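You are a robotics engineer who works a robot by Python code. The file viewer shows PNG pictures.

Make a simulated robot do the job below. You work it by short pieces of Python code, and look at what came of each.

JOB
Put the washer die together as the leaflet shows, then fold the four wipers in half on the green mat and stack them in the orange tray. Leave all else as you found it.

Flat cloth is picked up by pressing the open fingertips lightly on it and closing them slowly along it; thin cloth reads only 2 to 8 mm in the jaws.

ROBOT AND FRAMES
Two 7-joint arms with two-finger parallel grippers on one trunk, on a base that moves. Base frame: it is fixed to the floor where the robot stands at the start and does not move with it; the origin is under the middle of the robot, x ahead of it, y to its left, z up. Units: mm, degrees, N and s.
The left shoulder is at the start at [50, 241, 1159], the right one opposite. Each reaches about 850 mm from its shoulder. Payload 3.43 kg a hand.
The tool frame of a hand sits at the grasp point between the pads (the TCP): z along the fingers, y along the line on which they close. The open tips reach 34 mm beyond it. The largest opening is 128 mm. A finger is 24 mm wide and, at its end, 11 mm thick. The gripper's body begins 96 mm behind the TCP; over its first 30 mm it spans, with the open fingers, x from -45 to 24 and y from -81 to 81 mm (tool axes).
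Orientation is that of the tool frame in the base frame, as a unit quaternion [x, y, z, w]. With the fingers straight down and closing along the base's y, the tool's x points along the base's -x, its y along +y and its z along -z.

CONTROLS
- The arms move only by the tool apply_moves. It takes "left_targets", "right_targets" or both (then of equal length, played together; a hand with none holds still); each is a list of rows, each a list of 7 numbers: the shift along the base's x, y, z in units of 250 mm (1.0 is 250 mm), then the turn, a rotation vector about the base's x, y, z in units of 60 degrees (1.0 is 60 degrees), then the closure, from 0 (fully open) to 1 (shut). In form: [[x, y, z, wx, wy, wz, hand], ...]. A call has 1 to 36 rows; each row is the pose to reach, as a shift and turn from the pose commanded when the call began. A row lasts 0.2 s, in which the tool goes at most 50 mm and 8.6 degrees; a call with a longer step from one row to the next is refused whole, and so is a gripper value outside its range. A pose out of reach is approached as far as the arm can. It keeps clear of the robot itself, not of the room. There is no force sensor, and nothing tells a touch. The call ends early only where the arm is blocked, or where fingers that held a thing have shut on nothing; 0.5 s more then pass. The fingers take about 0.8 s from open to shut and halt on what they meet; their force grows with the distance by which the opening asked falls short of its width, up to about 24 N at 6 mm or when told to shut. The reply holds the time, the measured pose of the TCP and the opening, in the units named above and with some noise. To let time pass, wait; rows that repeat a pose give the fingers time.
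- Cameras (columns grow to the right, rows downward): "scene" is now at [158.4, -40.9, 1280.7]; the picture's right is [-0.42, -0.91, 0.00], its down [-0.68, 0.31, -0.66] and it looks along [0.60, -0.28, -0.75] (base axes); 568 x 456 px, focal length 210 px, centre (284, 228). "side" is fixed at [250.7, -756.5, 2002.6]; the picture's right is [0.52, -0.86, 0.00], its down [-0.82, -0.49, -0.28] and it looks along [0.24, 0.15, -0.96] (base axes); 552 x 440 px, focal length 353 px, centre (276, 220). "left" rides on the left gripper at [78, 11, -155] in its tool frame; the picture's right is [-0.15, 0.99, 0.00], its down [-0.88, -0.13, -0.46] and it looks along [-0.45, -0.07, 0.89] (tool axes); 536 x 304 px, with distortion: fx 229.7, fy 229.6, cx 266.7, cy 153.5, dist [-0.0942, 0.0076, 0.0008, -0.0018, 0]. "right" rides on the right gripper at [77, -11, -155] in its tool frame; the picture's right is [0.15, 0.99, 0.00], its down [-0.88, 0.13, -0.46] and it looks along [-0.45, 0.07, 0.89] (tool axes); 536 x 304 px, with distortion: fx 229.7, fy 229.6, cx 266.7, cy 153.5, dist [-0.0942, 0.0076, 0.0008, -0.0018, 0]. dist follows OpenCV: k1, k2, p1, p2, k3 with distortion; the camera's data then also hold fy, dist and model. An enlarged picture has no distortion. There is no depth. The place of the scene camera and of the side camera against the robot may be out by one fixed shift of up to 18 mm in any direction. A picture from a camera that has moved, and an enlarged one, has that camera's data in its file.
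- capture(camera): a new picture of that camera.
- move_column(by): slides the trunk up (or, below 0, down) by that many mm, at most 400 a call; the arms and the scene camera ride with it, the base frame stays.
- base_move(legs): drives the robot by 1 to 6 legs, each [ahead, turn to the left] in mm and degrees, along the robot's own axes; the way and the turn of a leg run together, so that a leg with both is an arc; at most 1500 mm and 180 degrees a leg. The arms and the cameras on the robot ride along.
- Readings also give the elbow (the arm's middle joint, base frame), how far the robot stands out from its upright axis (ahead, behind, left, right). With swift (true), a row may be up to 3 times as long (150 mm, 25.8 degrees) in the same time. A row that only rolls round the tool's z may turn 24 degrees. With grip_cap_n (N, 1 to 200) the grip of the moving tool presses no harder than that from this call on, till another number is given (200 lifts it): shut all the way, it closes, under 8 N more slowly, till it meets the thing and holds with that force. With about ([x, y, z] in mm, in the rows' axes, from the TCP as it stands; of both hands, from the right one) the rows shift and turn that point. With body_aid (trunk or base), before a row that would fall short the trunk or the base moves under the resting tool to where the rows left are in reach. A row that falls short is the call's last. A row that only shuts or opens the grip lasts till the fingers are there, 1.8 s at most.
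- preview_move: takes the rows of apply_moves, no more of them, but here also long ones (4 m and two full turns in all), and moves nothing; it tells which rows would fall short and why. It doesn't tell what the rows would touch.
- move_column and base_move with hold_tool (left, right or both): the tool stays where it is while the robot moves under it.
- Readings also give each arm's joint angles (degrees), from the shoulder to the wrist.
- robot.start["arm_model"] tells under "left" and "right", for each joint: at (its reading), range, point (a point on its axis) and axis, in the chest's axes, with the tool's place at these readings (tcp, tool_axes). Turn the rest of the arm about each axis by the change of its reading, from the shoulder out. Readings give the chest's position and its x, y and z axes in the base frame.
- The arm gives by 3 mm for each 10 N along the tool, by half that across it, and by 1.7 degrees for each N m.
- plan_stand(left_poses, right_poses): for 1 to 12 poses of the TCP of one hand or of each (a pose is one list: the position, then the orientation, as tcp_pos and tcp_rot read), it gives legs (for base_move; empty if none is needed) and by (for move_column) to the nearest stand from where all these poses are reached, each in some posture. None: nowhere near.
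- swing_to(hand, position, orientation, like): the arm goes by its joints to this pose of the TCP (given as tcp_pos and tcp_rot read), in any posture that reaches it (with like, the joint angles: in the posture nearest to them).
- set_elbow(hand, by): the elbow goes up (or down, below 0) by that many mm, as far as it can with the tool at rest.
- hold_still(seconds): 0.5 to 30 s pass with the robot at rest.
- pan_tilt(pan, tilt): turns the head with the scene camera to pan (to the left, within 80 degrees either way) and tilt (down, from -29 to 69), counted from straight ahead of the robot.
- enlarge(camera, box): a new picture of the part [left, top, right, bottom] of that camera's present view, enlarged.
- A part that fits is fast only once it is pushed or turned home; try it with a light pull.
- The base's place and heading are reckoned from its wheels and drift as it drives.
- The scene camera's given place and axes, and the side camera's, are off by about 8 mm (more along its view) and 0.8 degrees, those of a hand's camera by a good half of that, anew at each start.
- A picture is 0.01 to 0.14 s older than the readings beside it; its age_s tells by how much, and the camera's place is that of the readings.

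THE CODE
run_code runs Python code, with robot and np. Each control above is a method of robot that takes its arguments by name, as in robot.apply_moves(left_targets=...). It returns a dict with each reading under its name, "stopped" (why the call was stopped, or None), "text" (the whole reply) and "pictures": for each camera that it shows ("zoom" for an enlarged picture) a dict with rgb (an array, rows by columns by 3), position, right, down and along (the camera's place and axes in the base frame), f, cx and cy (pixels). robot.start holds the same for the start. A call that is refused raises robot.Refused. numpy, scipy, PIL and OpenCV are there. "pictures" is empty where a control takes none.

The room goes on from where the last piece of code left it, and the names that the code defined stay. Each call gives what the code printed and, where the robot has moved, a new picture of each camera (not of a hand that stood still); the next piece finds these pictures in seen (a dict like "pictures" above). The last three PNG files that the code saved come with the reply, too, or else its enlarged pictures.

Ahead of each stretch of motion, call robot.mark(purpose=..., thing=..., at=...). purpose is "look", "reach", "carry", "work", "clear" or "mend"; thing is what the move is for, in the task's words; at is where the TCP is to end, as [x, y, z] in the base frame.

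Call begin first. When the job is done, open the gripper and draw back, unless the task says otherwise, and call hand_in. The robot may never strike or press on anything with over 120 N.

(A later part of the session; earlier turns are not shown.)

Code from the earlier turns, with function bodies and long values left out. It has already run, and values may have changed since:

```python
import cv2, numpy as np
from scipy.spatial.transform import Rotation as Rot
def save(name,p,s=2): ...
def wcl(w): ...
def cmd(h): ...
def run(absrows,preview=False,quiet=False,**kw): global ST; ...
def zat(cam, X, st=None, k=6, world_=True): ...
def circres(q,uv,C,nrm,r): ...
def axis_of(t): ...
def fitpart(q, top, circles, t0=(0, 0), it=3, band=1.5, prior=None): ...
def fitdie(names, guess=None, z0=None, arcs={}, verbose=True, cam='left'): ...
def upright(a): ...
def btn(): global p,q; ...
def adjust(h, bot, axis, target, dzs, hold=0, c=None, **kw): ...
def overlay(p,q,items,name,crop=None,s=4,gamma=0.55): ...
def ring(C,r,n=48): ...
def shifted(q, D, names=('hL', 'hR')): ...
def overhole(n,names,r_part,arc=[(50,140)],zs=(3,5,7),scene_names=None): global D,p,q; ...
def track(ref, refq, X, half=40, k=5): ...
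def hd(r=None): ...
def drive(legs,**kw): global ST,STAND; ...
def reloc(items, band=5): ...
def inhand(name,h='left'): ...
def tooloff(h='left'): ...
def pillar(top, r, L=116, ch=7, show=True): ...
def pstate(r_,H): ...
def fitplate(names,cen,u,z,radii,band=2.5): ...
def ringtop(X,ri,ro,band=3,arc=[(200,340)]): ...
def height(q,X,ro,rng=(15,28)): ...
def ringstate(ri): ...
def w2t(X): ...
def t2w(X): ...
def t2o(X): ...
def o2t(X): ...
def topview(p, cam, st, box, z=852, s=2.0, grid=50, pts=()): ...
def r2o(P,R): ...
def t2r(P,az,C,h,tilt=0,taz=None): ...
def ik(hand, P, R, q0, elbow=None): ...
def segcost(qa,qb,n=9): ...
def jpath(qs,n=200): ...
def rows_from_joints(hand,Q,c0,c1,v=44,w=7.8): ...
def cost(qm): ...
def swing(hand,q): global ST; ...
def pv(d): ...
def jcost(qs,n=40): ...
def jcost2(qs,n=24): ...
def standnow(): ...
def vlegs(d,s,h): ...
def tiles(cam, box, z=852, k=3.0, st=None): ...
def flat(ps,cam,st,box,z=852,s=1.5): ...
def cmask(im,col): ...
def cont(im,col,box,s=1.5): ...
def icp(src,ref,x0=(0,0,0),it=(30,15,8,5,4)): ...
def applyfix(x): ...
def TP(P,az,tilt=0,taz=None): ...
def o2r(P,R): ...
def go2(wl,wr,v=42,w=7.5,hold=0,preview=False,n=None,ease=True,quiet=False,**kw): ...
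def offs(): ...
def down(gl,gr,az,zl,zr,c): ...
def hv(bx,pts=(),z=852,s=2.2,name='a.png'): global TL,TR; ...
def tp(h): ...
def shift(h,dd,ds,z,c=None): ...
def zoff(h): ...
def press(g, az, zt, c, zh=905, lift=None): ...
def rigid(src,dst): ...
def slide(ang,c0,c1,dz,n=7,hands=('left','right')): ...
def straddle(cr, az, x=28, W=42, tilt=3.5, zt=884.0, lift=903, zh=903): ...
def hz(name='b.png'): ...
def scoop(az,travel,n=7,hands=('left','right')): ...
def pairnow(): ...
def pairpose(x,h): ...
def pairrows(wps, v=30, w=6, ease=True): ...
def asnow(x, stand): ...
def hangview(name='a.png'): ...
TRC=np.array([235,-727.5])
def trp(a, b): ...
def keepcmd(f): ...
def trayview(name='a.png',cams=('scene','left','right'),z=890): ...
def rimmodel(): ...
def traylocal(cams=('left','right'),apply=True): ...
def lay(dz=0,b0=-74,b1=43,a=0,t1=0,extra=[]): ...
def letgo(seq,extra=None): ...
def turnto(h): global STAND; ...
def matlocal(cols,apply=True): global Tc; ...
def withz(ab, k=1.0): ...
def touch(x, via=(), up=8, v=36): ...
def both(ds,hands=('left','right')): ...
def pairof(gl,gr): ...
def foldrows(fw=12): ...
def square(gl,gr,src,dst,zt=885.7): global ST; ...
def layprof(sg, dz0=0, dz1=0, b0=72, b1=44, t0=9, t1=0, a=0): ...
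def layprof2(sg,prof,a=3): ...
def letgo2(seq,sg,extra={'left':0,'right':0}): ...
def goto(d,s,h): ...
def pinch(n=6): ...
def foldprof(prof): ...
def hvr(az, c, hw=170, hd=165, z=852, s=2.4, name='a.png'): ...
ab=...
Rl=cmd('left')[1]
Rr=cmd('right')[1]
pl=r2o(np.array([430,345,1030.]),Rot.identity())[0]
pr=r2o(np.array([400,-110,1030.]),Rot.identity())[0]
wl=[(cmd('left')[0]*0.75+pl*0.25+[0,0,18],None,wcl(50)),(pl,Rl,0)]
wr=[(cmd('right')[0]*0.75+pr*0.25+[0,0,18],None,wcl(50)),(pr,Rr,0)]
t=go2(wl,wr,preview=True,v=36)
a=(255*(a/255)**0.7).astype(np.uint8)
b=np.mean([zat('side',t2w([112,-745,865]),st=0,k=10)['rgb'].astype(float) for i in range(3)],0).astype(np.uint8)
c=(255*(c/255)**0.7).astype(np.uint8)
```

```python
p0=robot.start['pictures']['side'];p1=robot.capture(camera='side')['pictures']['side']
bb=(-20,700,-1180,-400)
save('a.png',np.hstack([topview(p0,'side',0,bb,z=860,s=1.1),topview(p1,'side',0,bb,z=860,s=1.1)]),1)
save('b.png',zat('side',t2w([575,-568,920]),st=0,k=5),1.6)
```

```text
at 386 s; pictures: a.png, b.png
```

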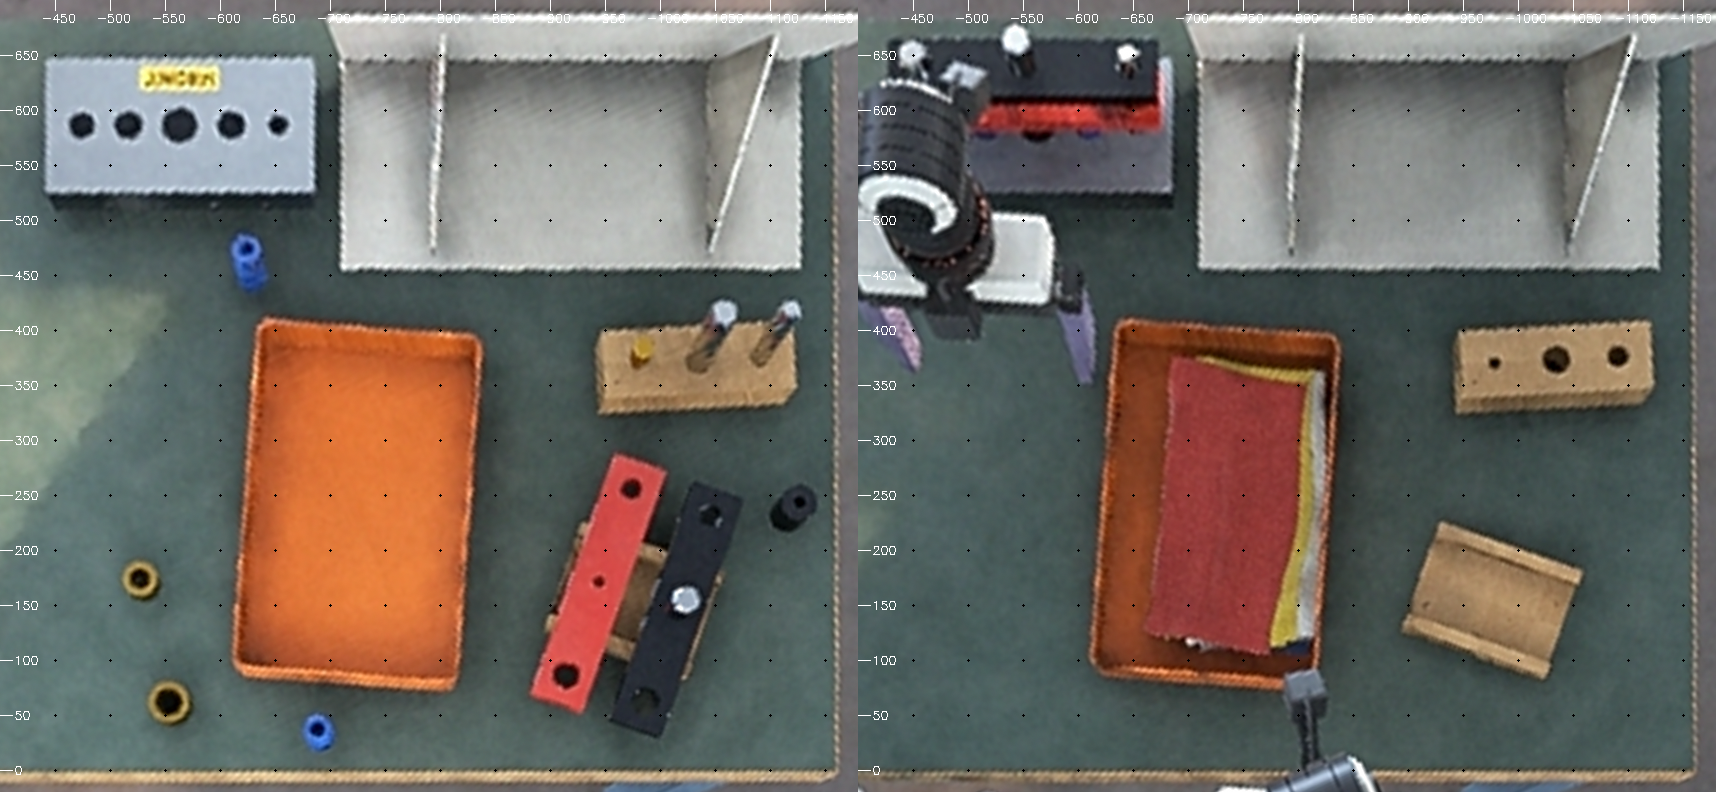

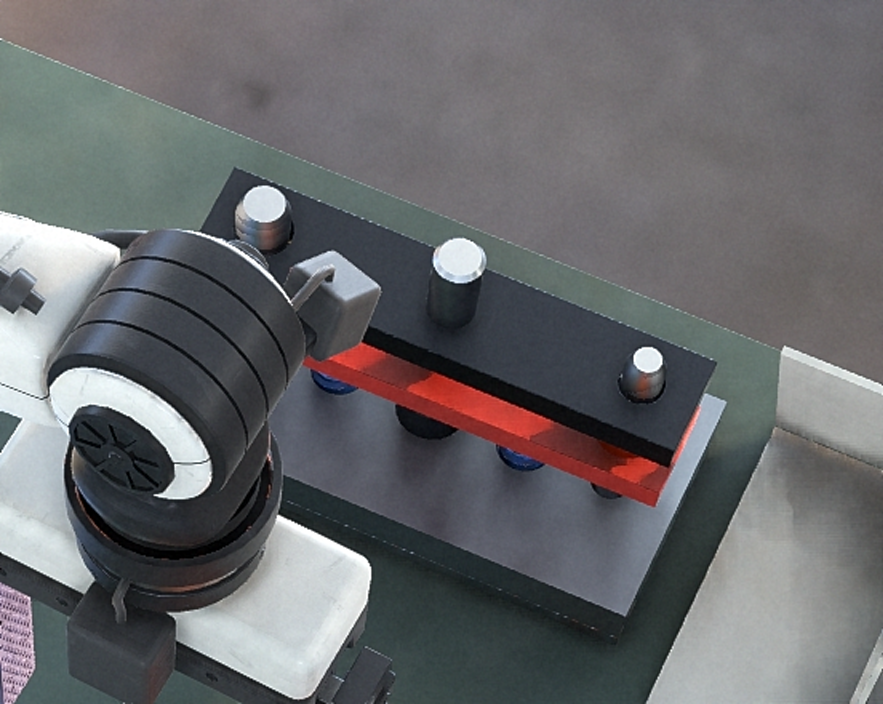

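Request:
hand_in()

```text
Handed in.
```

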